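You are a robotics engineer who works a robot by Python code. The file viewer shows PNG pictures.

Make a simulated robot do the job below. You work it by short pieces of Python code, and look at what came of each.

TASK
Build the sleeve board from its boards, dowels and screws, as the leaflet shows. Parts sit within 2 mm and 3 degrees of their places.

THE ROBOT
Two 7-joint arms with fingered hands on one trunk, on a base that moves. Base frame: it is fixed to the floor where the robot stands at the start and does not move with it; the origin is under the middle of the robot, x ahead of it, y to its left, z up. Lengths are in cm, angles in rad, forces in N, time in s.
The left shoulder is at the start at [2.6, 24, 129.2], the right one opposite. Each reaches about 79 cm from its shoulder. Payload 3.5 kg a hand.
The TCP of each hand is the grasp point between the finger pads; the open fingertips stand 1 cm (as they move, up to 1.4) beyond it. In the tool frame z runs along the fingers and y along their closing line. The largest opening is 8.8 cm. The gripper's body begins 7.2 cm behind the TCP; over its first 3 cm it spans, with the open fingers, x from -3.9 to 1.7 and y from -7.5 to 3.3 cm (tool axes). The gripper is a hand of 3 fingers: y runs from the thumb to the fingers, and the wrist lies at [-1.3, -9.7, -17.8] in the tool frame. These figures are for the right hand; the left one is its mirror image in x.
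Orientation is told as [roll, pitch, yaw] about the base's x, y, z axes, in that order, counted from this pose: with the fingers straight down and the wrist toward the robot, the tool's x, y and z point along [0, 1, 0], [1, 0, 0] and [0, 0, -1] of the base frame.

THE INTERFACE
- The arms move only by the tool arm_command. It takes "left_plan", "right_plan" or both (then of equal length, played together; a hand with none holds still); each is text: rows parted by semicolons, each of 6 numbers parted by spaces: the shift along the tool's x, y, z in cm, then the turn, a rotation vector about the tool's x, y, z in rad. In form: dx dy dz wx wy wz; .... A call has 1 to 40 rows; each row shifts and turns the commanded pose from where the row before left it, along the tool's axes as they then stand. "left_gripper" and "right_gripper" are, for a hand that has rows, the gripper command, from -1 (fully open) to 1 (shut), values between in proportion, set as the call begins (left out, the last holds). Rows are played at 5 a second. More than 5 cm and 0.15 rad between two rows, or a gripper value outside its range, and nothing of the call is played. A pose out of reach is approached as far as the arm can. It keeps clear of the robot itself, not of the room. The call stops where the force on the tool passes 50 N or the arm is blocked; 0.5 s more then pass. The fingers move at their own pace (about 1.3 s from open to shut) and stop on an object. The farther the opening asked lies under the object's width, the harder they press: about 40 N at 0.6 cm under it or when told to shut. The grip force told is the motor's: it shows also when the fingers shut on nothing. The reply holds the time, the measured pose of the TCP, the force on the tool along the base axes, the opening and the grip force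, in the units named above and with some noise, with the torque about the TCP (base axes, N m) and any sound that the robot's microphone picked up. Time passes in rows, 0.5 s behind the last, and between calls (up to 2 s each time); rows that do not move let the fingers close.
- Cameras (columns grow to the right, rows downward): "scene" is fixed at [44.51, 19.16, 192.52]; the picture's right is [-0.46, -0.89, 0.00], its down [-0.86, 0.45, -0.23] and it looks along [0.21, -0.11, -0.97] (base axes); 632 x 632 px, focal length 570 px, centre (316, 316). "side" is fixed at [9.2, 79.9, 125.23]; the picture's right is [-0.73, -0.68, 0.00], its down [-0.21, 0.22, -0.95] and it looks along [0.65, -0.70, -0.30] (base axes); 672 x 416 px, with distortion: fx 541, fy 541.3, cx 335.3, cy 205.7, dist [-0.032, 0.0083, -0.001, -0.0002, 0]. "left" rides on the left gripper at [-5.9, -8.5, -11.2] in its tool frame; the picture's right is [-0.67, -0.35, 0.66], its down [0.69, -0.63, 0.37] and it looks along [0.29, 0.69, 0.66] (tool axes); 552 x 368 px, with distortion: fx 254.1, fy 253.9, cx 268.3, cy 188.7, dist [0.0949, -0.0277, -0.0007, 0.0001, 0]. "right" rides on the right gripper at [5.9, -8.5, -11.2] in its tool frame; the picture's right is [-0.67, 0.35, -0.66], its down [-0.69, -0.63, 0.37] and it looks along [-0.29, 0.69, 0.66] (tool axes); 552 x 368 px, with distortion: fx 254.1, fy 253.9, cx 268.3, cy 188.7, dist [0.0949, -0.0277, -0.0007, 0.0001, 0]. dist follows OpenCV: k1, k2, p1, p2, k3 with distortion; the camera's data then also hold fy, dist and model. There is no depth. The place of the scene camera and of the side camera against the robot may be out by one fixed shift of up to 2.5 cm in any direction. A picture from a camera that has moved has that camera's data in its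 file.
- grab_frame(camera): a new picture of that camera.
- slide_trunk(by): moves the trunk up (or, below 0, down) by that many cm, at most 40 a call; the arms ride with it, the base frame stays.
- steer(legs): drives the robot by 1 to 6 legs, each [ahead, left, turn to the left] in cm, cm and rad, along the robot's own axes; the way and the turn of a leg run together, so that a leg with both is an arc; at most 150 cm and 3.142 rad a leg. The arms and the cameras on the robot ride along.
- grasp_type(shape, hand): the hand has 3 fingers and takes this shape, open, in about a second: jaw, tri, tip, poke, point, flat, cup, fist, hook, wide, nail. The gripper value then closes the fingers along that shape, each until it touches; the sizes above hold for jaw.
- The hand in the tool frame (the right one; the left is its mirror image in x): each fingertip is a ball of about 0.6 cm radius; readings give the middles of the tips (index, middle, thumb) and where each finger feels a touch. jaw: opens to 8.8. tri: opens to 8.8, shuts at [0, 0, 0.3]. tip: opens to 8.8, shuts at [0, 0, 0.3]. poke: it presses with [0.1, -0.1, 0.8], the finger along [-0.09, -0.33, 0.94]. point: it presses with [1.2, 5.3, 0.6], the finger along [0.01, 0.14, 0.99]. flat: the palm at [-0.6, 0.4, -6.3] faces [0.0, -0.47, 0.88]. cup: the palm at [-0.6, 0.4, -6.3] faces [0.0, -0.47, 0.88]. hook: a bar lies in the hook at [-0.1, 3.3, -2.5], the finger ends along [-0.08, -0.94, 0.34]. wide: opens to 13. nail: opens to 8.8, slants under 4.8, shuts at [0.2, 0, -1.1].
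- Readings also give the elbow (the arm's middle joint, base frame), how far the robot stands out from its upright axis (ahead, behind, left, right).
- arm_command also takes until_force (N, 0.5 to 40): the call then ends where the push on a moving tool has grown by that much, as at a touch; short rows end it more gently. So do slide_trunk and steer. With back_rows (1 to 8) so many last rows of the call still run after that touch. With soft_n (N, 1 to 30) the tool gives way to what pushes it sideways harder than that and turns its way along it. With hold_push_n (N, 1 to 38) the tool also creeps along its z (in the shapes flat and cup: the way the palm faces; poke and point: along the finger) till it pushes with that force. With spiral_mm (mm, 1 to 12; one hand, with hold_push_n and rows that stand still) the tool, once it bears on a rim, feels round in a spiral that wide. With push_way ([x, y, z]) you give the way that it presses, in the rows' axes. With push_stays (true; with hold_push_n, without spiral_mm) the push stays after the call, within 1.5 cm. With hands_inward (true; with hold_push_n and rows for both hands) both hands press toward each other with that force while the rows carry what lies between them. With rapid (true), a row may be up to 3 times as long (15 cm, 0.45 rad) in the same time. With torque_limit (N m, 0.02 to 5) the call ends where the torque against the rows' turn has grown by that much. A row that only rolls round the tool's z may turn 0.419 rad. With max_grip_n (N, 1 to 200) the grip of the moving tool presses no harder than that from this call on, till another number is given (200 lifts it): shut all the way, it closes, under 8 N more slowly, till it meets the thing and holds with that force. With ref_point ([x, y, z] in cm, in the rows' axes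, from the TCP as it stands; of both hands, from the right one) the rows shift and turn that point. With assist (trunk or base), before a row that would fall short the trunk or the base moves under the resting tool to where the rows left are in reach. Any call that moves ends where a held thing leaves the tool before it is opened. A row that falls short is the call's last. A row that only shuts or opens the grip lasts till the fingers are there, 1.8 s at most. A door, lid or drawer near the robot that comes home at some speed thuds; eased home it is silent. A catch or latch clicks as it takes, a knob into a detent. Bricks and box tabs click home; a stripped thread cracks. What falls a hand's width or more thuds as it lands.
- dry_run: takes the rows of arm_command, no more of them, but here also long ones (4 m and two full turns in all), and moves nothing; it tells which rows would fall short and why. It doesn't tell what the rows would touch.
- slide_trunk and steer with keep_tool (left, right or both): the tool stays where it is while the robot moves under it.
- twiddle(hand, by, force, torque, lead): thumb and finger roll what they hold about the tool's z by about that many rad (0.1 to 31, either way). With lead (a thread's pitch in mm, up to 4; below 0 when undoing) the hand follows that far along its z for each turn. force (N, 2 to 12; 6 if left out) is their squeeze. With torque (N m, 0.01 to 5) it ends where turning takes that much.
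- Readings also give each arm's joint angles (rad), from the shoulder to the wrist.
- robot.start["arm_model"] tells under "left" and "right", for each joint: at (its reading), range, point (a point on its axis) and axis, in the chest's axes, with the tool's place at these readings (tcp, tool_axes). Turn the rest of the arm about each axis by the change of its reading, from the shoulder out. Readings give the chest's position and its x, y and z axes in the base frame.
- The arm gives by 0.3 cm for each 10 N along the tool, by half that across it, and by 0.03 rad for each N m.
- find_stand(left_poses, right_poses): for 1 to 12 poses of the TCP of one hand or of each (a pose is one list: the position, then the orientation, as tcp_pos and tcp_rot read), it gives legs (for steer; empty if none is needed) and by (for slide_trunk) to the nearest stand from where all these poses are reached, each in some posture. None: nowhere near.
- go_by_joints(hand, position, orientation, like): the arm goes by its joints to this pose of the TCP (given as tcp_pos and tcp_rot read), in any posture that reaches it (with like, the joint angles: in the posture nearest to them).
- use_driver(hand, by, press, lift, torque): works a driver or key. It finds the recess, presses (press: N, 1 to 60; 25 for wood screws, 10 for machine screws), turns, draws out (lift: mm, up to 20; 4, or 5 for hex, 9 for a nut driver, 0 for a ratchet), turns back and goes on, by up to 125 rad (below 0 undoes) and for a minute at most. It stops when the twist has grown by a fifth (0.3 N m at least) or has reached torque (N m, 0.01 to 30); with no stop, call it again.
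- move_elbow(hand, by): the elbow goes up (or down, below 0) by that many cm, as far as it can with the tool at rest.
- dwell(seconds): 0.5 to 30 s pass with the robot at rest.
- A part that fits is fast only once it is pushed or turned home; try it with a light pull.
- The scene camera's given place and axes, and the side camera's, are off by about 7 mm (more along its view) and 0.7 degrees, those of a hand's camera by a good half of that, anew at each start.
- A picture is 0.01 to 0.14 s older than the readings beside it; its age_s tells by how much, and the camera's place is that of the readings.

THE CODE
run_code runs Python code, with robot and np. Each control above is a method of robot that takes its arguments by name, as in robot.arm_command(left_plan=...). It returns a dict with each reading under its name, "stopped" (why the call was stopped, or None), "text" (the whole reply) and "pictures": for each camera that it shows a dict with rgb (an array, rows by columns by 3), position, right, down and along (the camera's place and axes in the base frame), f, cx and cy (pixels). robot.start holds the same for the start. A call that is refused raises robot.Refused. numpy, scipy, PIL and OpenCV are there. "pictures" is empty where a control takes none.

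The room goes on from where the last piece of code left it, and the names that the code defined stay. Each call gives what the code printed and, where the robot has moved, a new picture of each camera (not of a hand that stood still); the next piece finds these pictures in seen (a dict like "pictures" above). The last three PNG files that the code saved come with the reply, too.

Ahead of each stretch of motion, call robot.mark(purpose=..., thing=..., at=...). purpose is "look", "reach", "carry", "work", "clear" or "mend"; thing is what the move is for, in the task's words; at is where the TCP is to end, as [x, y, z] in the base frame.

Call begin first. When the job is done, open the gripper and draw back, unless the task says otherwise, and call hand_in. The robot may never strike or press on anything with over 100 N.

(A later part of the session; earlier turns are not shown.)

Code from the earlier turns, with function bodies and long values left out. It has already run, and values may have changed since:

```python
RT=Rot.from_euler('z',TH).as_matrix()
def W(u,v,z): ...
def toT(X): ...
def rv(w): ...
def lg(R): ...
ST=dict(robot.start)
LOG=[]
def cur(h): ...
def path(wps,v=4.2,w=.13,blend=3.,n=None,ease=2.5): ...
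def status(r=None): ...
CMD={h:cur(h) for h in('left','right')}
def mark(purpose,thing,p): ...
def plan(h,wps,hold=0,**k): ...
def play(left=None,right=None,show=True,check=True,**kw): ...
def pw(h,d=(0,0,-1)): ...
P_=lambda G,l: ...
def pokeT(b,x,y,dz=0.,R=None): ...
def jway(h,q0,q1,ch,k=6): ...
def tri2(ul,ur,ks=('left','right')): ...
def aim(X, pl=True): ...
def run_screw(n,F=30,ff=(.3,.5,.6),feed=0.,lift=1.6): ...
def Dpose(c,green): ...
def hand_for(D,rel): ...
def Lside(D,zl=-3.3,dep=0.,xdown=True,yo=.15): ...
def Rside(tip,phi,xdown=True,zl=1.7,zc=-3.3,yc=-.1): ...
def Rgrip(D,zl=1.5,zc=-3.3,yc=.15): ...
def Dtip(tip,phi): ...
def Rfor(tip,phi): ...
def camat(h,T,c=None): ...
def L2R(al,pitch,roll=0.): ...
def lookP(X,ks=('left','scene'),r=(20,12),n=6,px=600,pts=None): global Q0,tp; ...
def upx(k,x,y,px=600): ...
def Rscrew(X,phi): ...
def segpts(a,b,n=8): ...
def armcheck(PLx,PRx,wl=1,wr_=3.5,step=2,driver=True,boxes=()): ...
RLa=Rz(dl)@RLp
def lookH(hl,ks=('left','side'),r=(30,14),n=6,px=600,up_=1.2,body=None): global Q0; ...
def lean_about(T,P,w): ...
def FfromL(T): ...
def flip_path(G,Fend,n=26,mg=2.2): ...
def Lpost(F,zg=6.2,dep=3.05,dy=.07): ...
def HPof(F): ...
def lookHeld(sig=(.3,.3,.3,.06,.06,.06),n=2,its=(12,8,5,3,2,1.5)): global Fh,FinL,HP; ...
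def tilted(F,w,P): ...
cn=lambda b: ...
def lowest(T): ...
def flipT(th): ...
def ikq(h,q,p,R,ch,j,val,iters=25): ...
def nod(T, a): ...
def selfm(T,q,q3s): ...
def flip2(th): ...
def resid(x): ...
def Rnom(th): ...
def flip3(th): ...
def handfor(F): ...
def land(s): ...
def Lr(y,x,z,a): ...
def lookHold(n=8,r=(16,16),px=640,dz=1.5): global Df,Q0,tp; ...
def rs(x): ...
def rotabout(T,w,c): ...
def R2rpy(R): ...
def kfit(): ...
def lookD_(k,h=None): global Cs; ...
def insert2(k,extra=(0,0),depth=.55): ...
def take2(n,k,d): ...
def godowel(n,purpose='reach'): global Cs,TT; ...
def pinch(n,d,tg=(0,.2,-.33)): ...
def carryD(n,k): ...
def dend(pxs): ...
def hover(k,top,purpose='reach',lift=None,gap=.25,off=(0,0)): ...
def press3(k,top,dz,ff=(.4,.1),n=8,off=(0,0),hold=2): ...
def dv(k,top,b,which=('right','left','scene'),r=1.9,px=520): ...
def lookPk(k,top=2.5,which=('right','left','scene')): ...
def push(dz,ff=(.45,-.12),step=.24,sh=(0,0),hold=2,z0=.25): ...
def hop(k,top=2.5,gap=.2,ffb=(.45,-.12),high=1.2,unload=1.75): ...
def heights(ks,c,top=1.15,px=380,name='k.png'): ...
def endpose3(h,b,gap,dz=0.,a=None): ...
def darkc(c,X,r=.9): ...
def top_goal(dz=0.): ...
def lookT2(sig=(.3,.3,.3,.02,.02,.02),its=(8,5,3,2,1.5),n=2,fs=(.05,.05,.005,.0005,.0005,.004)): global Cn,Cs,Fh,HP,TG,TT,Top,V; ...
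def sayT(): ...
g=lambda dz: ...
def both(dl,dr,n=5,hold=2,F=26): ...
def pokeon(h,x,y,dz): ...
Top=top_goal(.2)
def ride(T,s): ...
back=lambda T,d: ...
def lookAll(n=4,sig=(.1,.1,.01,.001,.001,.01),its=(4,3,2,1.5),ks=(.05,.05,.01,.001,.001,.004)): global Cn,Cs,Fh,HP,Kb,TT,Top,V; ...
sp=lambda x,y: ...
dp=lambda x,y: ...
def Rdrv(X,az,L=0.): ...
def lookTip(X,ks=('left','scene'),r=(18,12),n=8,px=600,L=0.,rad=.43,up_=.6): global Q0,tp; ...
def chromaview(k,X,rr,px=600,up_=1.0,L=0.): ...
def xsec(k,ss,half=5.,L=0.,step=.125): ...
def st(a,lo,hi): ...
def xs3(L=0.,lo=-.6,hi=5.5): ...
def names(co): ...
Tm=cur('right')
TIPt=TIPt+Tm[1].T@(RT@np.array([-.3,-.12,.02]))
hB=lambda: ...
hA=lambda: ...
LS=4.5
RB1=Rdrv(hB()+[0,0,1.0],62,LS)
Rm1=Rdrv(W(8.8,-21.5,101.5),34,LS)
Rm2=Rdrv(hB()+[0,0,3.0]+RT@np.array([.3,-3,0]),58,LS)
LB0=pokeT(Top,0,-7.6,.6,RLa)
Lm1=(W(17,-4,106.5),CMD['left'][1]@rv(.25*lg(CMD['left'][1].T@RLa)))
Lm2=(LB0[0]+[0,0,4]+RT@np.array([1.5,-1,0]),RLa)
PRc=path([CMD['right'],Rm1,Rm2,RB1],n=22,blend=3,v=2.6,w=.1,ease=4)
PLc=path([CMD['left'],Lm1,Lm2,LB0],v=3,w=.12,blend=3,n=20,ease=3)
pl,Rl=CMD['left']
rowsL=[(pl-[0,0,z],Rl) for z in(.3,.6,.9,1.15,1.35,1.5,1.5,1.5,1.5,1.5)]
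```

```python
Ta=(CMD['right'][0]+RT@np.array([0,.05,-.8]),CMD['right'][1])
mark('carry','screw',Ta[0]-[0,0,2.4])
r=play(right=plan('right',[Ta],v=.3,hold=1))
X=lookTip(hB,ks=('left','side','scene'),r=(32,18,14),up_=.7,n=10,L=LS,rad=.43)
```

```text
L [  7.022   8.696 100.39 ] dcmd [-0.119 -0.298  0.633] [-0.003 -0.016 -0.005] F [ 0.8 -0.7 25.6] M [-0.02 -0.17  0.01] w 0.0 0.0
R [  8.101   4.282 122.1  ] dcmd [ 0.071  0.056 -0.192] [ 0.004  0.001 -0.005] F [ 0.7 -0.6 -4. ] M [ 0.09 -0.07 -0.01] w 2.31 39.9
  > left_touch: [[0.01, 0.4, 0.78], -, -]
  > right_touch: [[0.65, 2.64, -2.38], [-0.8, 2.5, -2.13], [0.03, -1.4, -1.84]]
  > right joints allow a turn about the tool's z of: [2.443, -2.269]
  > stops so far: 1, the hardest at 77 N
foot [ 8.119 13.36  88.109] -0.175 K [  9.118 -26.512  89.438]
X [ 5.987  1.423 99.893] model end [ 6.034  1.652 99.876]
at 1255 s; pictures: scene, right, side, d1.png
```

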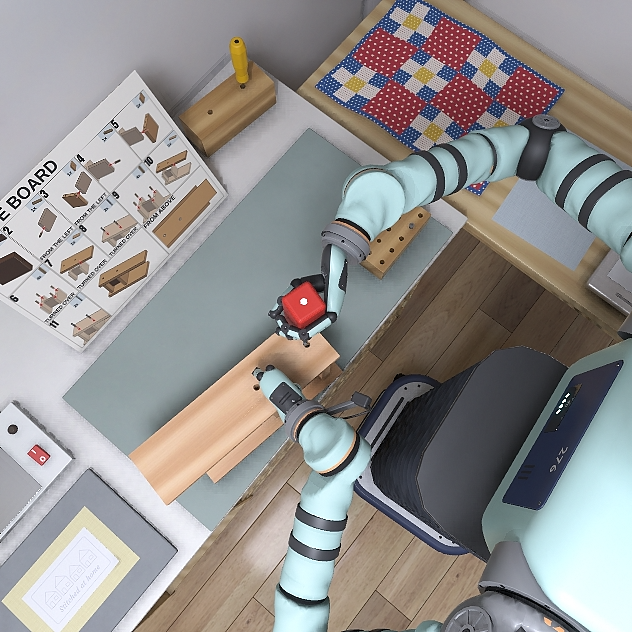

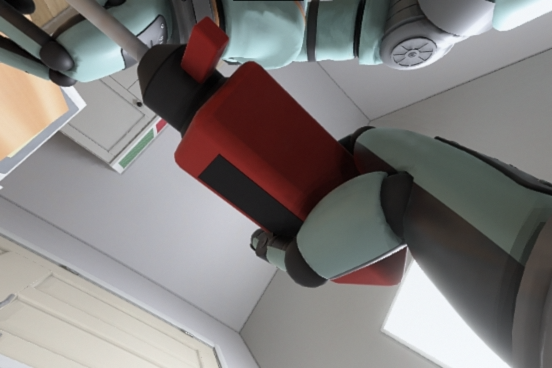

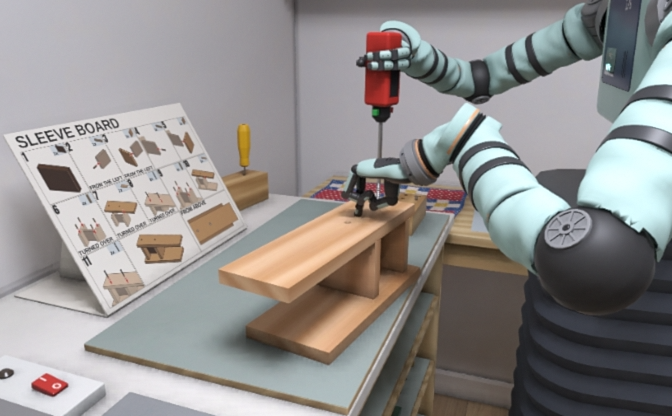

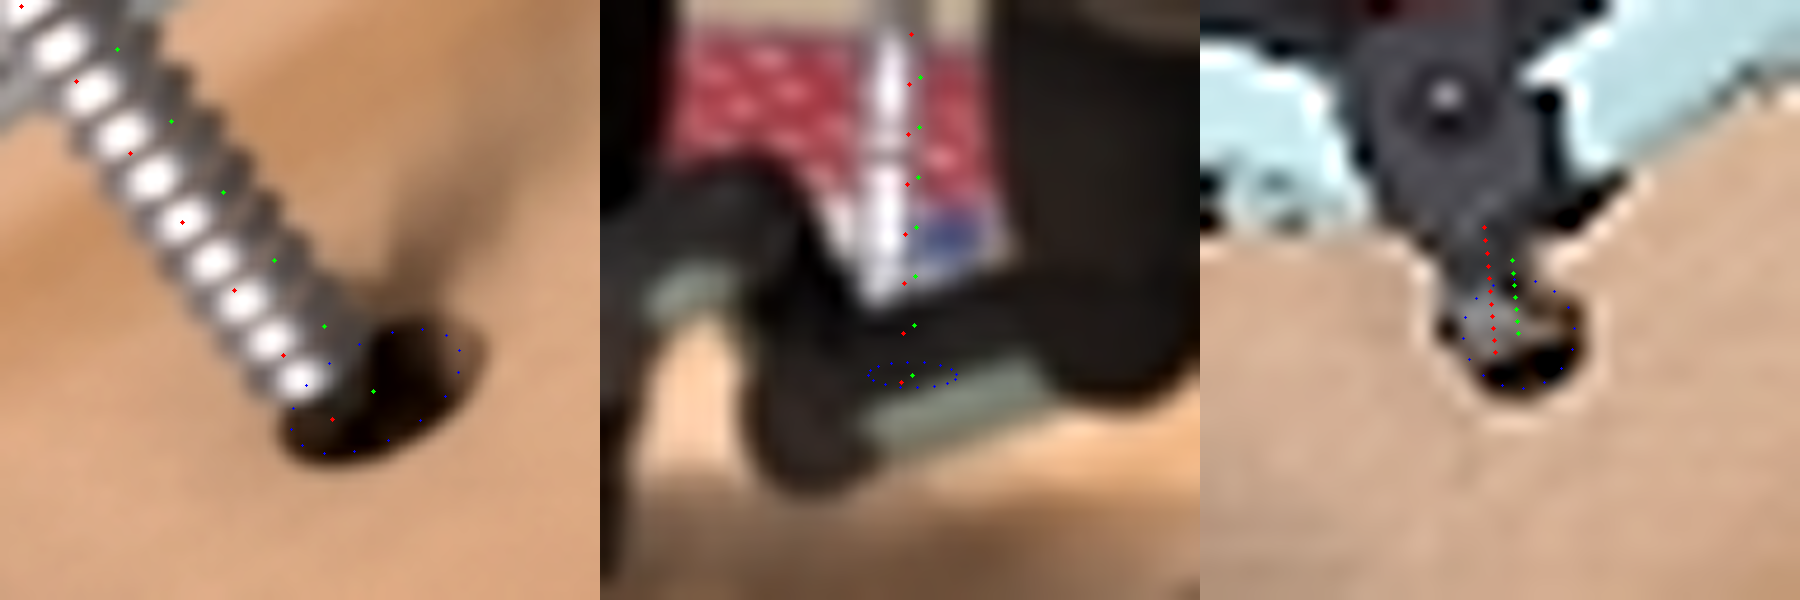

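```python
Ta=(CMD['right'][0]+RT@np.array([-.24,-.23,.03]),CMD['right'][1])
r=play(right=plan('right',[Ta],v=.2,hold=1))
X=lookTip(hB,ks=('left','side','scene'),r=(32,18,14),up_=.7,n=10,L=LS,rad=.43)
```

```text
L [  7.054   8.693 100.38 ] dcmd [-0.088 -0.3    0.623] [-0.005 -0.013 -0.007] F [ 1.7 -0.6 26.5] M [-0.01 -0.17 -0.03] w 0.0 0.1
R [  7.842   3.979 122.35 ] dcmd [ 0.052 -0.017  0.028] [ 0.004  0.001 -0.005] F [-0.7  0.5 -3.2] M [ 0.09 -0.05  0.  ] w 2.3 40.0
  > left_touch: [[-0.03, 0.24, 0.85], -, -]
  > right_touch: [[0.68, 2.71, -2.39], [-0.76, 2.55, -2.19], [0.12, -1.39, -1.67]]
  > right joints allow a turn about the tool's z of: [2.443, -2.269]
  > stops so far: 1, the hardest at 77 N
foot [ 8.114 13.362 88.112] -0.176 K [  9.114 -26.509  89.439]
X [ 5.98   1.429 99.897] model end [  5.775   1.35  100.126]
at 1257 s; pictures: scene, right, side, d1.png
```

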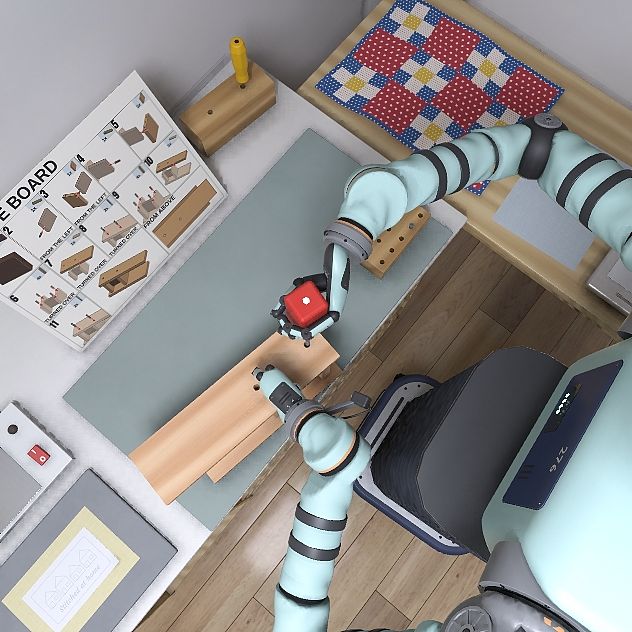

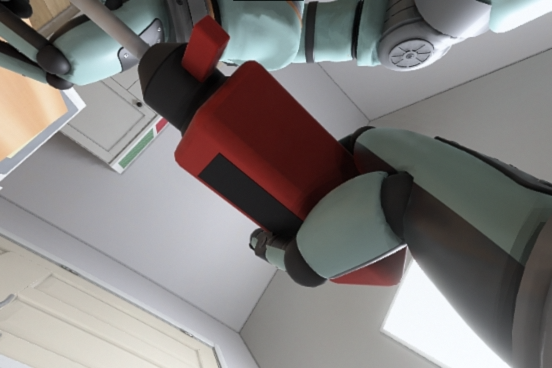

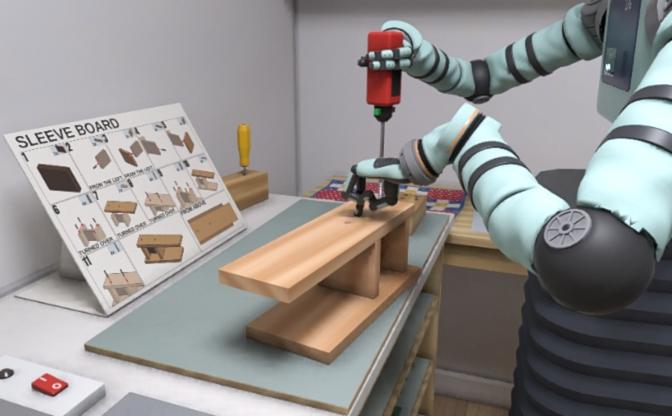

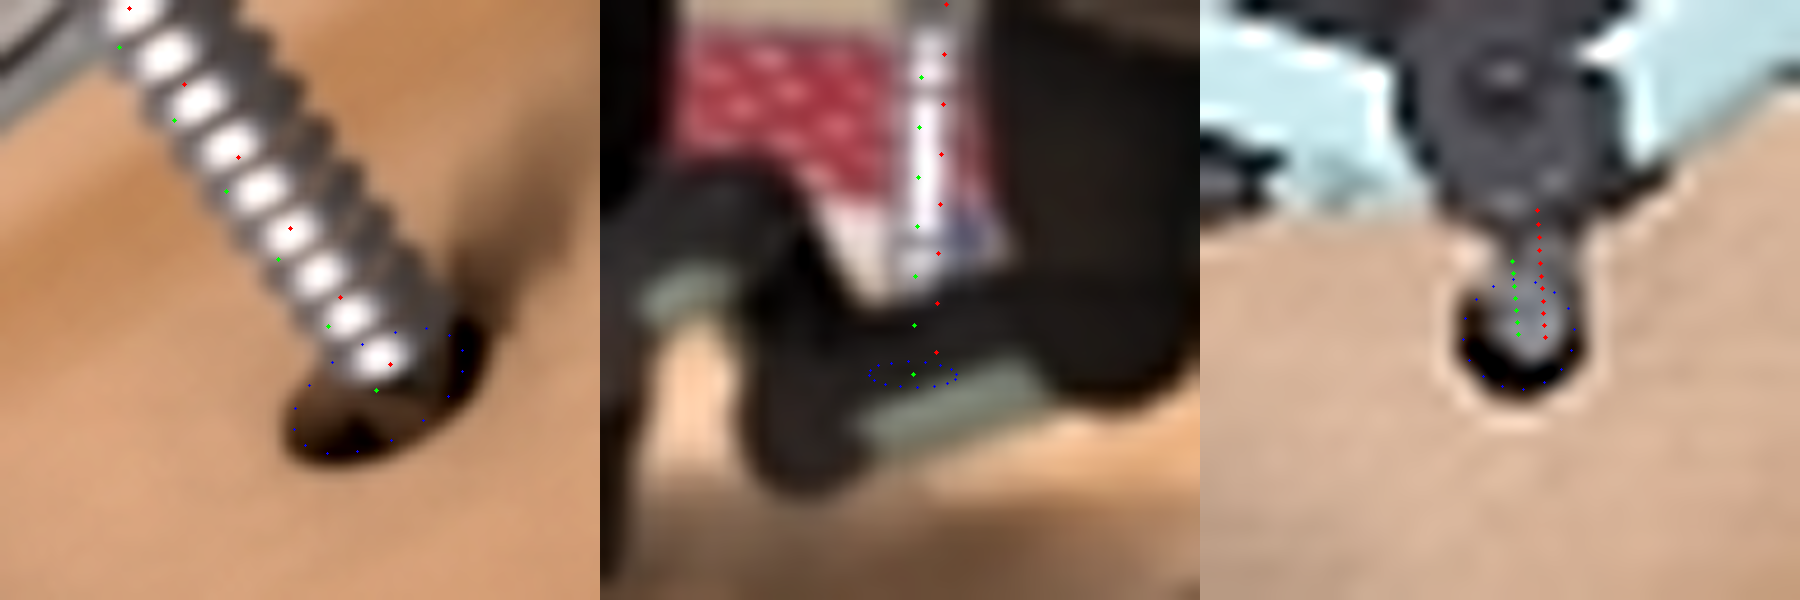

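```python
pr,Rr=CMD['right']
Ta=(pr+RT@np.array([0,.13,-.03]),Rr); Tb=(pr+RT@np.array([0,.13,-.8]),Rr)
r=play(right=[Ta,Ta]+path([Ta,Tb],v=.2)+[Tb]*2)
print(ST.get('right_mean force'))
X=lookTip(hB,ks=('left','side','scene'),r=(32,18,14),up_=.7,n=10,L=LS,rad=.43)
```

```text
L [  6.809   8.808 100.36 ] dcmd [-0.332 -0.185  0.603] [-0.006 -0.017 -0.008] F [-3.8 -0.7 26.6] M [-0.   -0.16 -0.01] w 0.0 0.1
R [  7.826   4.094 121.32 ] dcmd [ 0.036 -0.031 -0.202] [ 0.003 -0.001 -0.004] F [ 0.1 -0.4 -3.2] M [ 0.1  -0.05  0.02] w 2.31 39.9
  > left_touch: [[0.01, 0.42, 0.78], -, -]
  > right_touch: [[0.71, 2.69, -2.44], [-0.83, 2.45, -2.18], [0.14, -1.42, -1.62]]
  > right joints allow a turn about the tool's z of: [2.443, -2.094]
  > stops so far: 1, the hardest at 77 N
[0.18, 0.12, -3.16]
foot [ 8.114 13.367 88.113] -0.176 K [  9.114 -26.503  89.439]
X [ 5.978  1.435 99.9  ] model end [ 5.801  1.442 99.095]
at 1260 s; pictures: scene, right, side, d1.png
```

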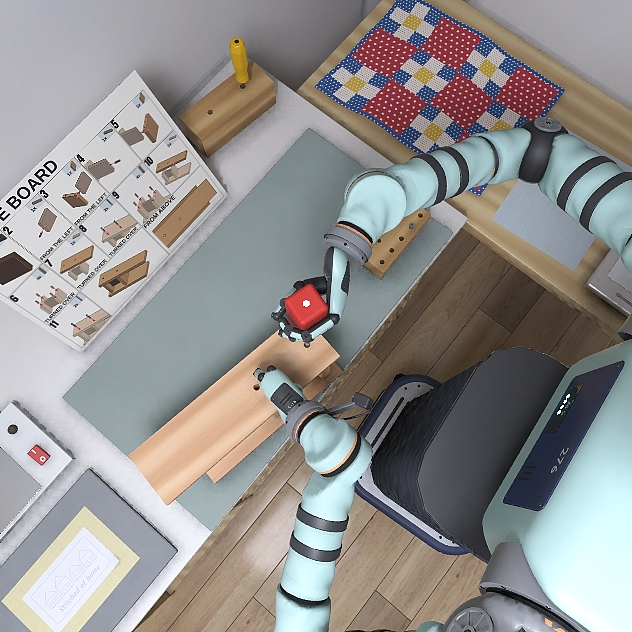

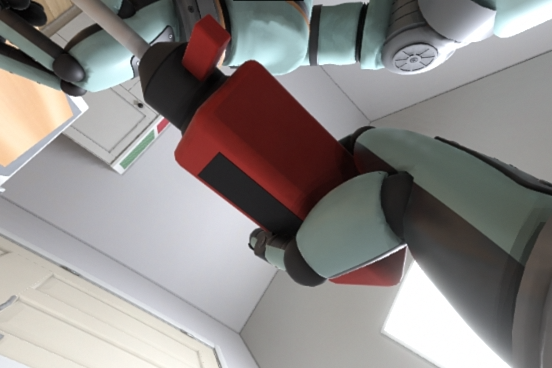

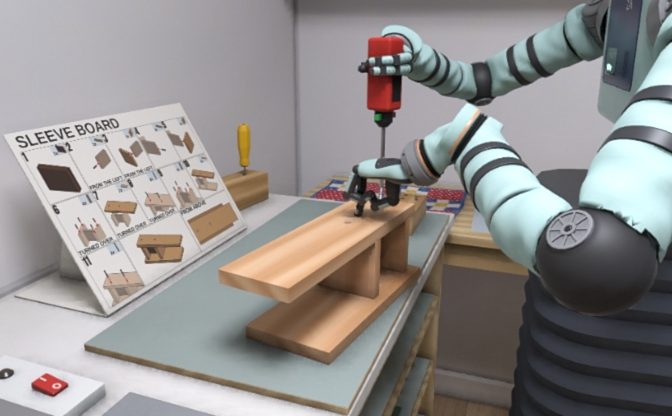

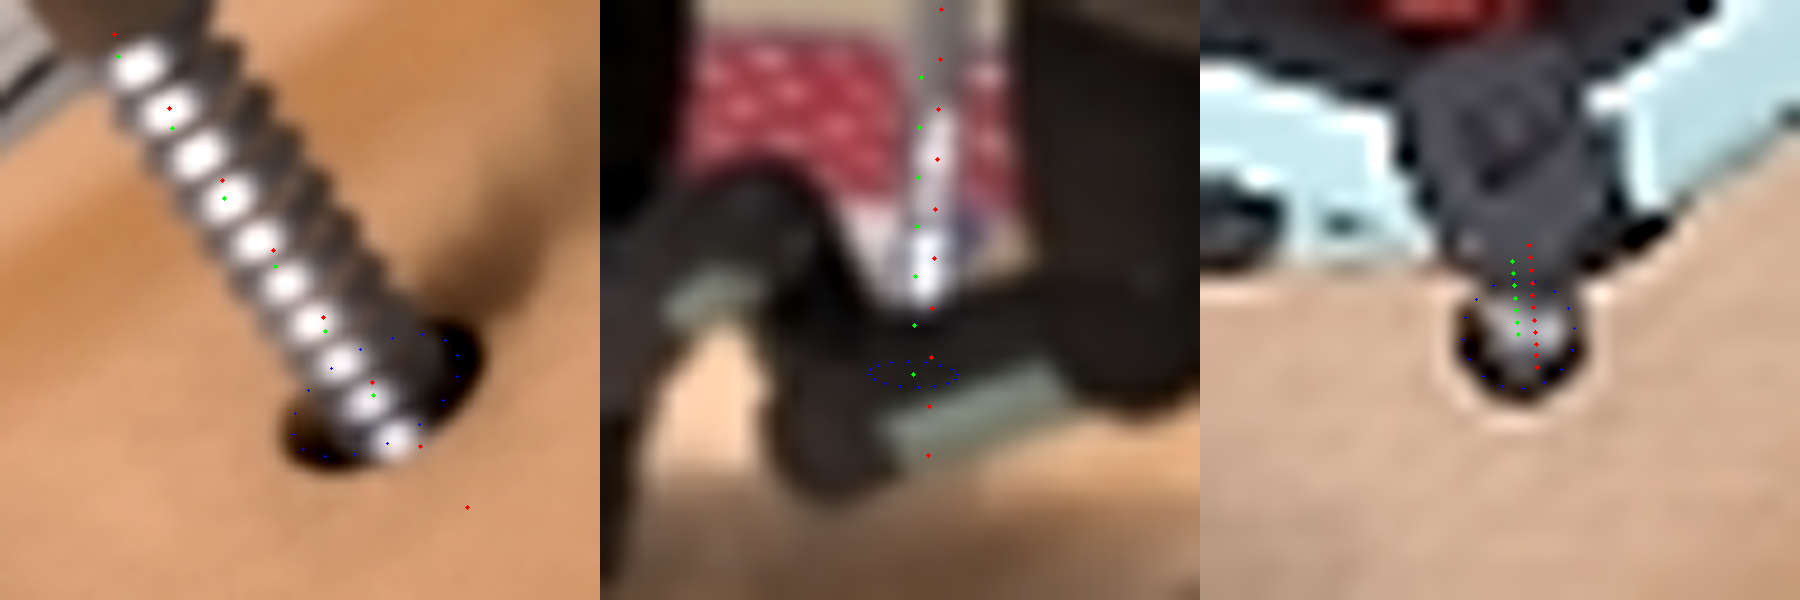

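```python
pr,Rr=CMD['right']
Tb=(pr+RT@np.array([.07,.02,-1.45]),Rr)
r=play(right=plan('right',[Tb],v=.25,hold=2))
print(ST.get('right_mean force'))
X=lookTip(hB,ks=('left','side','scene'),r=(50,24,14),up_=1.7,n=10,L=LS,rad=.43)
```

```text
L [  6.783   8.797 100.36 ] dcmd [-0.358 -0.196  0.603] [-0.006 -0.017 -0.008] F [-3.6  0.3 24.9] M [-0.01 -0.2   0.01] w 0.0 0.0
R [  7.913   4.068 119.99 ] dcmd [ 0.053 -0.077 -0.082] [ 0.002 -0.001 -0.004] F [ 0.   0.1 -3. ] M [ 0.05 -0.05 -0.01] w 2.34 39.8
  > left_touch: [[-0.03, 0.49, 0.8], -, -]
  > right_touch: [[0.68, 2.73, -2.48], [-0.86, 2.53, -2.25], [0.12, -1.49, -1.66]]
  > right joints allow a turn about the tool's z of: [2.443, -2.094]
  > stops so far: 1, the hardest at 77 N
[0.24, 0.17, -2.72]
foot [ 8.109 13.374 88.116] -0.175 K [  9.111 -26.503  89.439]
X [ 5.973  1.439 99.899] model end [ 5.877  1.396 97.768]
at 1262 s; pictures: scene, right, side, d1.png
```

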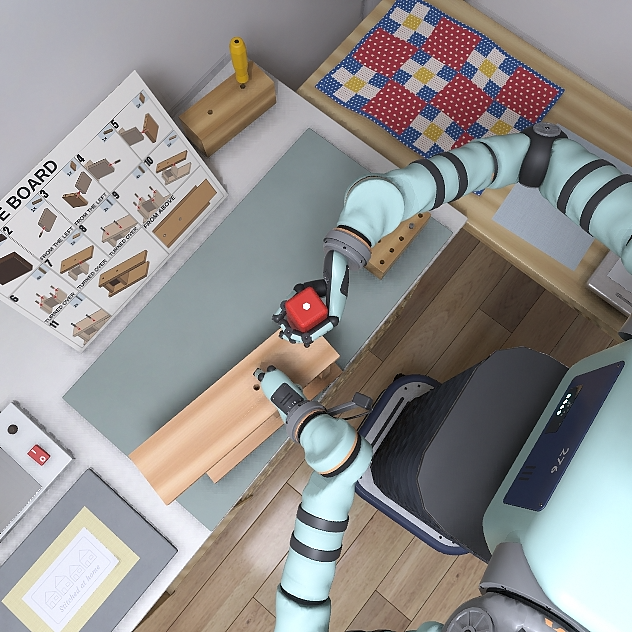

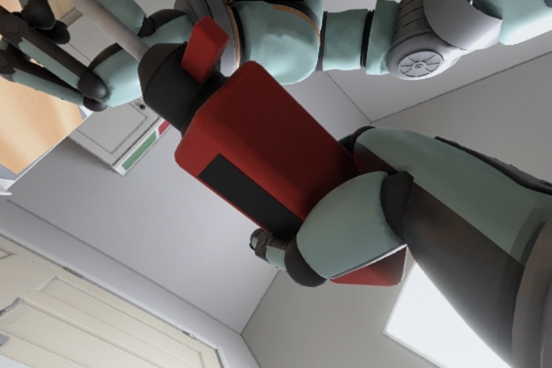

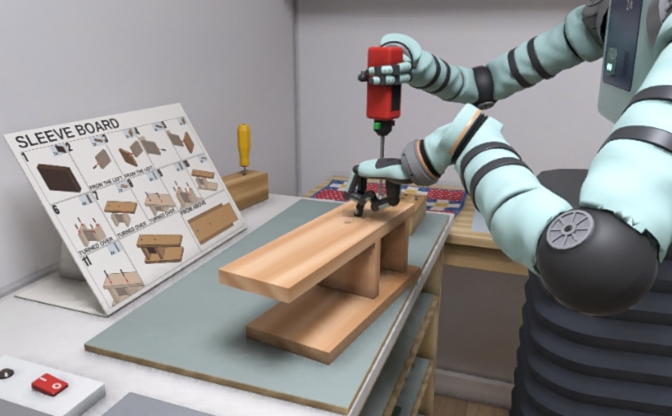

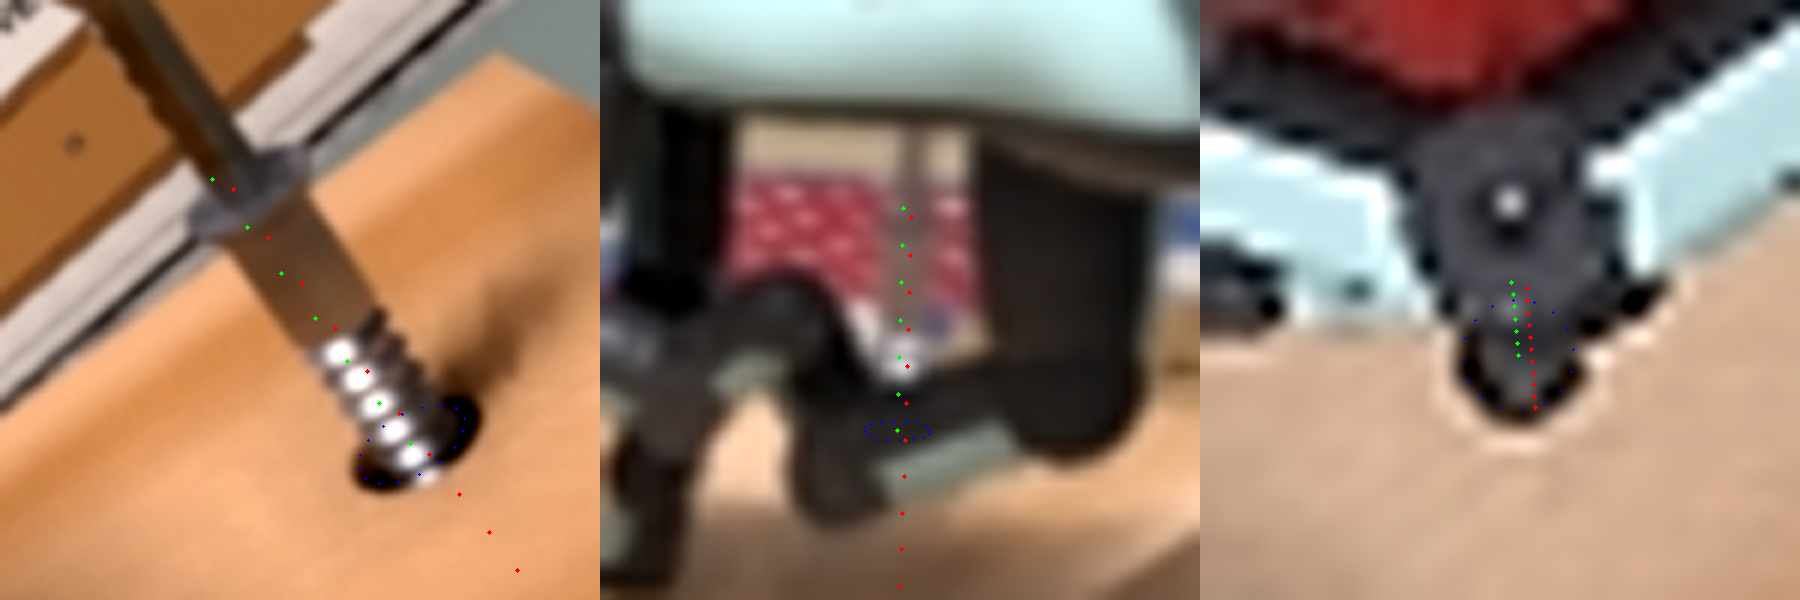

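```python
for l in LOG:
    if 885<l['clock']<915: print(l['clock'],toT(np.array(l['right_tcp_pos'])),np.round(np.array(l['right_contact_force'])@RT,1),np.round(np.array(l['right_ft_torque'])@RT,2),l.get('right_mean force'),l['right_grip_width'],l.get('heard'),l.get('left_still pressing with'),np.round(np.array(l['left_contact_force'])@RT,1),l['stopped'])
print(ST.get('left_still pressing with'), LOG[-1].get('left_still pressing with'))
```

```text
889.6 [  8.171   0.177 116.31 ] [-0.6  0.5  0.7] [-0.   -0.01 -0.01] None 2.73 None None [ 0.8 -0.4  0.1] None
891.1 [  7.969   0.111 116.4  ] [-0.7  0.6 -0.8] [ 0.01 -0.01 -0.01] [-0.08, 0.0, -0.06] 2.79 None 34 [-2.8  3.3 33.3] None
892.8 [  8.179   0.196 115.48 ] [ 0.7  0.1 -0.4] [ 0.02 -0.01  0.03] None 2.77 None 34 [ 0.3  3.2 33.4] None
894.1 [  7.607  -0.203 115.24 ] [ 0.6  0.3 -0.4] [ 0.03  0.02 -0.02] None 2.72 None 34 [-0.7  2.  32.8] None
895.5 [  7.284  -0.043 115.03 ] [-0.7 -0.   3.1] [-0.01 -0.03  0.  ] None 2.69 None 34 [ 0.5  2.  33. ] None
897.4 [  7.389  -0.436 115.11 ] [-0.1  0.4  4.8] [ 0.03 -0.01  0.04] None 2.74 None 34 [-2.   3.3 32.3] None
902.0 [  7.444  -0.383 114.92 ] [0.4 0.8 2. ] [ 0.13 -0.01  0.19] None 2.77 None 34 [-4.   3.9 32.3] None
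904.0 [  7.397  -0.287 114.16 ] [ 3.1  3.2 21.4] [ 0.5  -0.49  1.66] [0.48, 3.71, 23.38] 2.72 click 34 [-1.1  4.  33.8] None
906.0 [  7.495  -0.492 115.18 ] [ 0.2 -0.3 -0.2] [0.03 0.02 0.  ] None 2.57 None 34 [-2.4  3.4 33.9] None
909.0 [ 20.918  -1.352 116.29 ] [-0.1  0.4  0.3] [ 0.07 -0.02 -0.03] None 2.53 None None [-0.7  0.5  0.4] None
909.9 [ 20.918  -1.352 116.28 ] [ 0.8 -0.8  0.6] [ 0.02 -0.02 -0.01] None 2.55 None None [ 0.4  0.3 -0.5] None
914.3 [ 21.     -1.289 116.16 ] [-0.2  0.3 -0.7] [ 0.03 -0.01  0.01] None 2.56 None None [0.4 0.5 0.8] None
27 27
at 1262 s; pictures: none, as the robot has not moved
```

```python
for l in LOG:
    if 690<l['clock']<722 or 914<l['clock']<945 or 850<l['clock']<889: print(l['clock'],toT(np.array(l['right_tcp_pos'])),np.round(np.array(l['right_contact_force'])@RT,1),np.round(np.array(l['right_ft_torque'])@RT,2),l.get('right_mean force'),l['right_grip_width'],l.get('heard'),l.get('left_still pressing with'),l['stopped'])
```

```text
691.7 [-32.664 -29.469  24.9  ] [ 1.1 -0.2 -0.3] [ 0.01 -0.01  0.02] None 0.02 None None None
693.2 [-32.484 -29.198  18.61 ] [ 0.5 -1.1  0.5] [ 0.02 -0.01  0.01] None 0.02 None None None
694.5 [-32.428 -29.222  12.45 ] [-0.2  0.1 -0.6] [0.04 0.01 0.02] None 0.02 None None None
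697.0 [-26.276 -33.587  10.99 ] [-0.  -0.1 -0.6] [ 0.01 -0.01  0.  ] None 0.02 None None None
698.8 [-12.702 -43.422  11.06 ] [-0.3 -0.2 -1.3] [ 0.02 -0.01  0.  ] None 0.02 None None None
700.4 [-13.108 -43.586  10.03 ] [ 3.8 -1.1 16.9] [ 0.69  0.68 -0.08] [3.19, -0.39, 15.5] 0.02 None None None
701.4 [-12.798 -43.598  10.13 ] [ 2.2 -1.5  6.2] [ 0.24  0.21 -0.01] [2.12, -0.4, 5.56] 0.02 None None None
703.2 [-13.808 -42.93   10.1  ] [ 0.6 -0.6 -0.1] [ 0.01 -0.    0.02] None 0.02 None None stopped in leg 1: the force on the tool passed its limit at 77 N (the readings are from after the stop); the commanded pose is now the measured one
706.0 [-25.273 -46.998  10.75 ] [-0.4 -0.8  0.8] [0.02 0.   0.03] None 0.02 None None None
707.3 [-14.189 -48.429  10.79 ] [ 0.  -0.8 -0.4] [-0.02  0.03  0.  ] None 0.02 None None None
711.5 [-11.546 -45.663  10.67 ] [-0.6 -1.2  0.4] [-0.05  0.09  0.08] [0.51, -1.32, 0.72] 0.02 None None None
715.8 [ -8.904 -41.646  11.15 ] [0.  0.  0.2] [ 0.06  0.02 -0.01] [-0.19, 0.05, 0.3] 0.02 click None None
718.5 [-12.366 -39.207  11.23 ] [ 0.6 -1.   0.7] [ 0.04 -0.02  0.02] [-0.07, -0.01, 0.11] 0.02 None None None
720.4 [-12.602 -38.716  11.   ] [ 0.8 -1.2  1.1] [-0.05 -0.04 -0.03] [1.78, -0.8, 0.58] 0.02 None None None
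852.0 [  2.887   7.531 115.02 ] [ 0.3 -0.2 -2.8] [ 0.01 -0.01  0.03] None 2.12 None None None
855.1 [  2.948   7.548 115.03 ] [ 5.9  3.6 -3. ] [ 0.09 -0.15 -0.01] [1.04, 1.89, -2.75] 2.25 None None None
856.0 [  2.838   7.519 115.02 ] [ 0.1 -0.   0.6] [ 0.01 -0.03 -0.04] None 8.27 None None None
862.2 [  3.53    7.714 126.96 ] [ 0.8 -0.1 -0.7] [-0.01  0.04  0.02] None 8.21 None None None
864.4 [ 19.829  -5.909 126.9  ] [ 0.2 -0.5  0.3] [-0.02 -0.02 -0.02] None 8.21 None None None
866.8 [ 19.856  -6.279 118.54 ] [ 0.5 -0.8  0. ] [0.02 0.04 0.  ] None 7.03 None None None
869.2 [ 19.849  -6.45  118.57 ] [-1.3 -1.4 -0.1] [-0.04  0.06 -0.08] [-0.71, -0.49, 0.21] 2.79 None None None
870.2 [ 19.754  -6.29  118.5  ] [-2.1 -0.6 -0.8] [ 0.05 -0.02  0.23] None 2.7 None None None
871.4 [ 19.576  -6.324 118.51 ] [-0.   2.3 -0.2] [ 0.22 -0.08  0.89] None 2.64 None None None
872.9 [ 19.64   -6.199 118.45 ] [3.1 5.2 0.5] [ 0.26 -0.1   1.32] [0.35, 6.16, -0.07] 2.55 None None None
875.0 [ 19.701  -6.311 118.65 ] [ 0.1 -0.3  0. ] [ 0.01 -0.01  0.01] None 6.49 None None None
876.3 [ 19.655  -6.216 118.51 ] [-1.5 -0.4 -0.6] [ 0.    0.   -0.03] None 6.32 None None None
878.3 [ 19.629  -6.226 118.5  ] [-0.7 -0.7 -0.3] [-0.1   0.14 -0.01] [-0.3, -0.3, -0.01] 2.75 None None None
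882.4 [ 19.562  -6.154 118.35 ] [ 0.  -0.2  0. ] [-0.01  0.02  0.06] None 2.75 None None None
884.0 [ 19.565  -6.145 118.35 ] [ 0.5 -0.9 -0.3] [-0.01 -0.02 -0.01] None 2.75 None None None
914.3 [ 21.     -1.289 116.16 ] [-0.2  0.3 -0.7] [ 0.03 -0.01  0.01] None 2.56 None None None
917.1 [ 21.079  -1.334 116.15 ] [ 4.   2.5 -0.1] [ 0.08 -0.14  0.  ] [0.64, 0.99, 0.06] 2.57 None None None
929.6 [ 16.235  -5.62  117.95 ] [-0.3 -0.6  0.5] [-0.01  0.03  0.01] None 8.14 None None None
932.3 [ 20.668   2.123 117.65 ] [-0.1 -0.8  0.7] [0.   0.   0.01] None 8.15 None None None
937.5 [ 20.642   2.112 117.62 ] [-0.2  0.2  0.2] [ 0.11 -0.1  -0.21] [0.02, 0.16, 0.12] 3.52 None None None
939.6 [ 20.606   2.105 117.66 ] [-0.9 -0.1  0.4] [ 0.11 -0.06  0.  ] [-0.06, -0.03, 0.18] 3.48 None None None
at 1262 s; pictures: none, as the robot has not moved
```

```python
for i,l in enumerate(LOG):
    if 'heard' in l and l['clock']>722:
        for l2 in LOG[i-3:i+2]: print(l2['clock'],toT(np.array(l2['right_tcp_pos'])),np.round(np.array(l2['right_contact_force'])@RT,1),np.round(np.array(l2['right_ft_torque'])@RT,2),l2.get('right_mean force'),l2['right_grip_width'],l2.get('heard'),l2.get('left_still pressing with'),l2.get('right_touch'))
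        print()
print([ (l['clock'],l['heard']) for l in LOG if 'heard' in l])
```

```text
895.5 [  7.284  -0.043 115.03 ] [-0.7 -0.   3.1] [-0.01 -0.03  0.  ] None 2.69 None 34 [[0.28, 2.06, 0.3], [-0.97, 1.97, 0.28], [-0.22, -2.18, 0.19]]
897.4 [  7.389  -0.436 115.11 ] [-0.1  0.4  4.8] [ 0.03 -0.01  0.04] None 2.74 None 34 [[0.27, 2.04, 0.24], [-0.97, 2.05, 0.33], [-0.22, -2.23, 0.2]]
902.0 [  7.444  -0.383 114.92 ] [0.4 0.8 2. ] [ 0.13 -0.01  0.19] None 2.77 None 34 [[0.31, 2.1, 0.29], [-1.02, 2.23, 0.35], [-0.71, -2.1, 0.25]]
904.0 [  7.397  -0.287 114.16 ] [ 3.1  3.2 21.4] [ 0.5  -0.49  1.66] [0.48, 3.71, 23.38] 2.72 click 34 [[0.66, 1.24, 0.09], [-0.93, 3.06, -5.25], [-1.61, -2.37, -2.72]]
906.0 [  7.495  -0.492 115.18 ] [ 0.2 -0.3 -0.2] [0.03 0.02 0.  ] None 2.57 None 34 [[0.66, 1.31, 0.2], [-0.69, 2.28, 0.28], [-2.14, -1.77, -0.31]]

[(134.1, 'thud'), (159.9, 'thud'), (660.1, 'thud'), (660.8, 'thud'), (662.0, 'thud, click, thud'), (715.8, 'click'), (904.0, 'click')]
at 1262 s; pictures: none, as the robot has not moved
```

```python
for i,l in enumerate(LOG):
    if 722<l['clock']<1060 and (abs(l['right_contact_force'][2])>8 or 'left_still pressing with' in l): print(i,l['clock'],toT(np.array(l['right_tcp_pos'])),np.round(np.array(l['right_contact_force'])@RT,1),np.round(np.array(l['right_ft_torque'])@RT,2),l['right_grip_width'],l.get('heard'),l.get('left_still pressing with'))
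print([l['clock'] for l in LOG[255:]])
```

```text
332 891.1 [  7.969   0.111 116.4  ] [-0.7  0.6 -0.8] [ 0.01 -0.01 -0.01] 2.79 None 34
333 892.8 [  8.179   0.196 115.48 ] [ 0.7  0.1 -0.4] [ 0.02 -0.01  0.03] 2.77 None 34
334 894.1 [  7.607  -0.203 115.24 ] [ 0.6  0.3 -0.4] [ 0.03  0.02 -0.02] 2.72 None 34
335 895.5 [  7.284  -0.043 115.03 ] [-0.7 -0.   3.1] [-0.01 -0.03  0.  ] 2.69 None 34
336 897.4 [  7.389  -0.436 115.11 ] [-0.1  0.4  4.8] [ 0.03 -0.01  0.04] 2.74 None 34
337 902.0 [  7.444  -0.383 114.92 ] [0.4 0.8 2. ] [ 0.13 -0.01  0.19] 2.77 None 34
338 904.0 [  7.397  -0.287 114.16 ] [ 3.1  3.2 21.4] [ 0.5  -0.49  1.66] 2.72 click 34
339 906.0 [  7.495  -0.492 115.18 ] [ 0.2 -0.3 -0.2] [0.03 0.02 0.  ] 2.57 None 34
362 973.0 [ 10.785  12.844 118.21 ] [-0.2 -0.8 -2.3] [ 0.07 -0.05  0.18] 3.38 None 37
363 979.0 [ 10.363  13.078 115.08 ] [ 0.  -0.2 16.8] [-0.5   0.27  1.19] 3.41 None 37
364 980.9 [ 10.292  13.065 114.85 ] [-1.4 -0.2 27.5] [-0.82  0.46  1.35] 3.33 None 37
365 983.4 [ 10.882  13.097 116.97 ] [ 0.3 -0.5 -3. ] [ 0.09 -0.09  0.  ] 3.39 None 37
[666.8, 672.3, 691.7, 693.2, 694.5, 697.0, 698.8, 700.4, 701.4, 703.2, 706.0, 707.3, 711.5, 715.8, 718.5, 720.4, 724.6, 726.5, 727.4, 731.7, 735.7, 737.8, 739.7, 740.6, 743.6, 746.1, 747.0, 747.9, 749.9, 750.8, 754.0, 755.0, 755.6, 758.9, 759.8, 765.1, 771.0, 772.8, 779.4, 783.3, 784.2, 785.7, 787.7, 792.3, 796.0, 802.3, 806.4, 809.4, 812.3, 816.8, 820.8, 824.6, 825.5, 827.2, 830.2, 833.0, 835.2, 836.7, 839.6, 844.6, 845.5, 852.0, 855.1, 856.0, 862.2, 864.4, 866.8, 869.2, 870.2, 871.4, 872.9, 875.0, 876.3, 878.3, 882.4, 884.0, 889.6, 891.1, 892.8, 894.1, 895.5, 897.4, 902.0, 904.0, 906.0, 909.0, 909.9, 914.3, 917.1, 929.6, 932.3, 937.5, 939.6, 945.8, 946.9, 948.3, 950.7, 952.3, 953.9, 959.2, 960.1, 961.5, 963.4,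 964.7, 965.5, 968.3, 971.1, 973.0, 979.0, 980.9, 983.4, 986.4, 987.3, 991.4, 994.0, 997.0, 998.5, 1000.4, 1002.2, 1006.1, 1012.5, 1015.3, 1017.6, 1022.9, 1026.5, 1029.3, 1030.7, 1033.6, 1035.7, 1042.1, 1045.5, 1048.2, 1049.1, 1051.3, 1055.7, 1057.4, 1057.9, 1063.8, 1068.8, 1073.0, 1076.1, 1080.3, 1081.5, 1087.9, 1090.8, 1094.4, 1095.7, 1101.6, 1103.8, 1107.4, 1108.5, 1112.1, 1113.7, 1115.2, 1117.3, 1118.5, 1121.3, 1122.8, 1125.6, 1128.3, 1131.5, 1134.3, 1137.5, 1138.6, 1140.9, 1144.7, 1147.7, 1150.6, 1154.3, 1155.2, 1156.2, 1162.2, 1163.9, 1165.5, 1170.7, 1173.2, 1174.9, 1176.3, 1180.4, 1182.0, 1183.6, 1187.1, 1190.6, 1194.1, 1198.9, 1199.8, 1202.1, 1209.1, 1210.3, 1212.6, 1217.0, 1222.3, 1226.1, 1226.8, 1228.2, 1233.0, 1234.6, 1235.7, 1237.6, 1245.2, 1250.7, 1252.9, 1255.2, 1256.9, 1259.8, 1262.0]
at 1262 s; pictures: none, as the robot has not moved
```

```python
for i in (362,363,364,365): print(i,[x for x in LOG[i]['text'].split('\n') if not x.startswith(('left_t','left_f','left_g','left_j','left_e','right_j','right_e','trunk','robot x','stands','chest','left_sh','right_sh'))]); print()
```

```text
362 ['clock: 973.0', 'left_contact_force: [-3.2, 0.2, 36.0]', 'left_mean force: [-2.42, -0.82, 27.25]', 'left_still pressing with: 37', 'right_tcp_pos: [61.1, 24.74, 118.21]', 'right_tcp_rot: [-1.507, -0.008, 3.124]', 'right_contact_force: [0.1, -0.8, -2.3]', 'right_mean force: [0.13, 0.04, -0.75]', 'right_ft_torque: [0.08, -0.02, 0.18]', 'right_grip_width: 3.38', 'right_gripper_force: 40.1', 'right_fingertips: [[0.39, 2.81, 0.64], [-1.03, 0.6, 0.22], [-0.18, -1.31, 0.02]]', 'right_touch: [[0.68, 2.12, -3.35], [-1.14, 2.32, -2.04], [-0.1, -1.87, -1.51]]', "left joints allow a turn about the tool's z of: [1.571, -1.047]", 'stops so far: 1, the hardest at 77 N']

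363 ['clock: 979.0', 'left_contact_force: [3.5, -1.3, 35.8]', 'left_mean force: [-0.39, 3.25, 37.81]', 'left_still pressing with: 37', 'right_tcp_pos: [60.62, 24.79, 115.08]', 'right_tcp_rot: [-1.495, -0.011, -3.129]', 'right_contact_force: [0.1, -0.2, 16.8]', 'right_mean force: [-0.6, -0.4, 17.96]', 'right_ft_torque: [-0.56, 0.05, 1.19]', 'right_grip_width: 3.41', 'right_gripper_force: 40.7', 'right_fingertips: [[0.36, 2.88, 0.61], [-1.11, 0.45, -0.07], [-0.5, -1.35, -0.05]]', 'right_touch: [[0.51, 2.25, -1.97], [-1.44, 2.18, -2.05], [-0.32, -1.77, -1.54]]', "right joints allow a turn about the tool's z of: [1.222, -1.222]", 'stops so far: 1, the hardest at 77 N']

364 ['clock: 980.9', 'left_contact_force: [2.0, -0.7, 35.7]', 'left_mean force: [3.95, 1.26, 35.77]', 'left_still pressing with: 37', 'right_tcp_pos: [60.56, 24.75, 114.85]', 'right_tcp_rot: [-1.488, -0.01, -3.122]', 'right_contact_force: [-1.2, -0.7, 27.5]', 'right_mean force: [-1.76, -0.1, 29.29]', 'right_ft_torque: [-0.93, 0.1, 1.35]', 'right_grip_width: 3.33', 'right_gripper_force: 40.6', 'right_fingertips: [[0.22, 2.87, 0.64], [-1.11, 0.45, -0.07], [-0.58, -1.17, -0.1]]', 'right_touch: [[0.53, 2.39, -2.16], [-1.37, 2.26, -2.12], [-0.42, -1.69, -1.5]]', "right joints allow a turn about the tool's z of: [1.222, -1.222]", 'stops so far: 1, the hardest at 77 N']

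365 ['clock: 983.4', 'left_contact_force: [1.7, -0.8, 37.3]', 'left_still pressing with: 37', 'right_tcp_pos: [61.09, 25.01, 116.97]', 'right_tcp_rot: [-1.51, -0.008, 3.119]', 'right_contact_force: [0.5, -0.3, -3.0]', 'right_ft_torque: [0.12, -0.05, 0.0]', 'right_grip_width: 3.39', 'right_gripper_force: 40.2', 'right_fingertips: [[0.44, 2.91, 0.69], [-1.11, 0.45, -0.07], [-0.14, -1.24, -0.09]]', 'right_touch: [[0.65, 2.3, -2.09], [-1.32, 2.24, -2.14], [-0.21, -1.79, -1.66]]', "right joints allow a turn about the tool's z of: [1.396, -1.222]", 'stops so far: 1, the hardest at 77 N']
at 1262 s; pictures: none, as the robot has not moved
```

```python
mark('work','screw',CMD['right'][0]-[0,0,2.9])
r,a_,z0,z1=run_screw(32,F=29)
status(r); print(z0,z1,z0-z1,a_.get('right_mean force'),r.get('heard'))
X=lookTip(hB,ks=('left','side','scene'),r=(50,24,14),up_=1.2,n=6,L=0,rad=.43)
```

```text
L [  6.826   8.746 100.38 ] dcmd [-0.315 -0.247  0.623] [-0.004 -0.021 -0.004] F [ 0.7 -0.4 26.1] M [ 0.01 -0.17 -0.01] w 0.0 0.1
R [  7.446   4.223 116.6  ] dcmd [0. 0. 0.] [-0.01   0.008  0.046] F [-2.1  1.9 25.4] M [-0.46  0.53  1.43] w 2.27 39.8
  > left_touch: [[0.08, 0.54, 0.82], -, -]
  > right_touch: [[0.45, 3.08, -3.02], [-1.02, 3.11, -3.07], [-0.26, -0.67, -1.1]]
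  > right joints allow a turn about the tool's z of: [2.443, -1.92]
  > heard: click
  > stops so far: 1, the hardest at 77 N
119.99 116.6 3.3900000000000006 [-0.79, 0.87, 17.89] click
foot [ 8.117 13.386 88.12 ] -0.177 K [  9.122 -26.496  89.44 ]
X [ 5.968  1.411 99.86 ] model end [ 5.398  1.219 98.931]
at 1269 s; pictures: scene, right, side, d1.png
```

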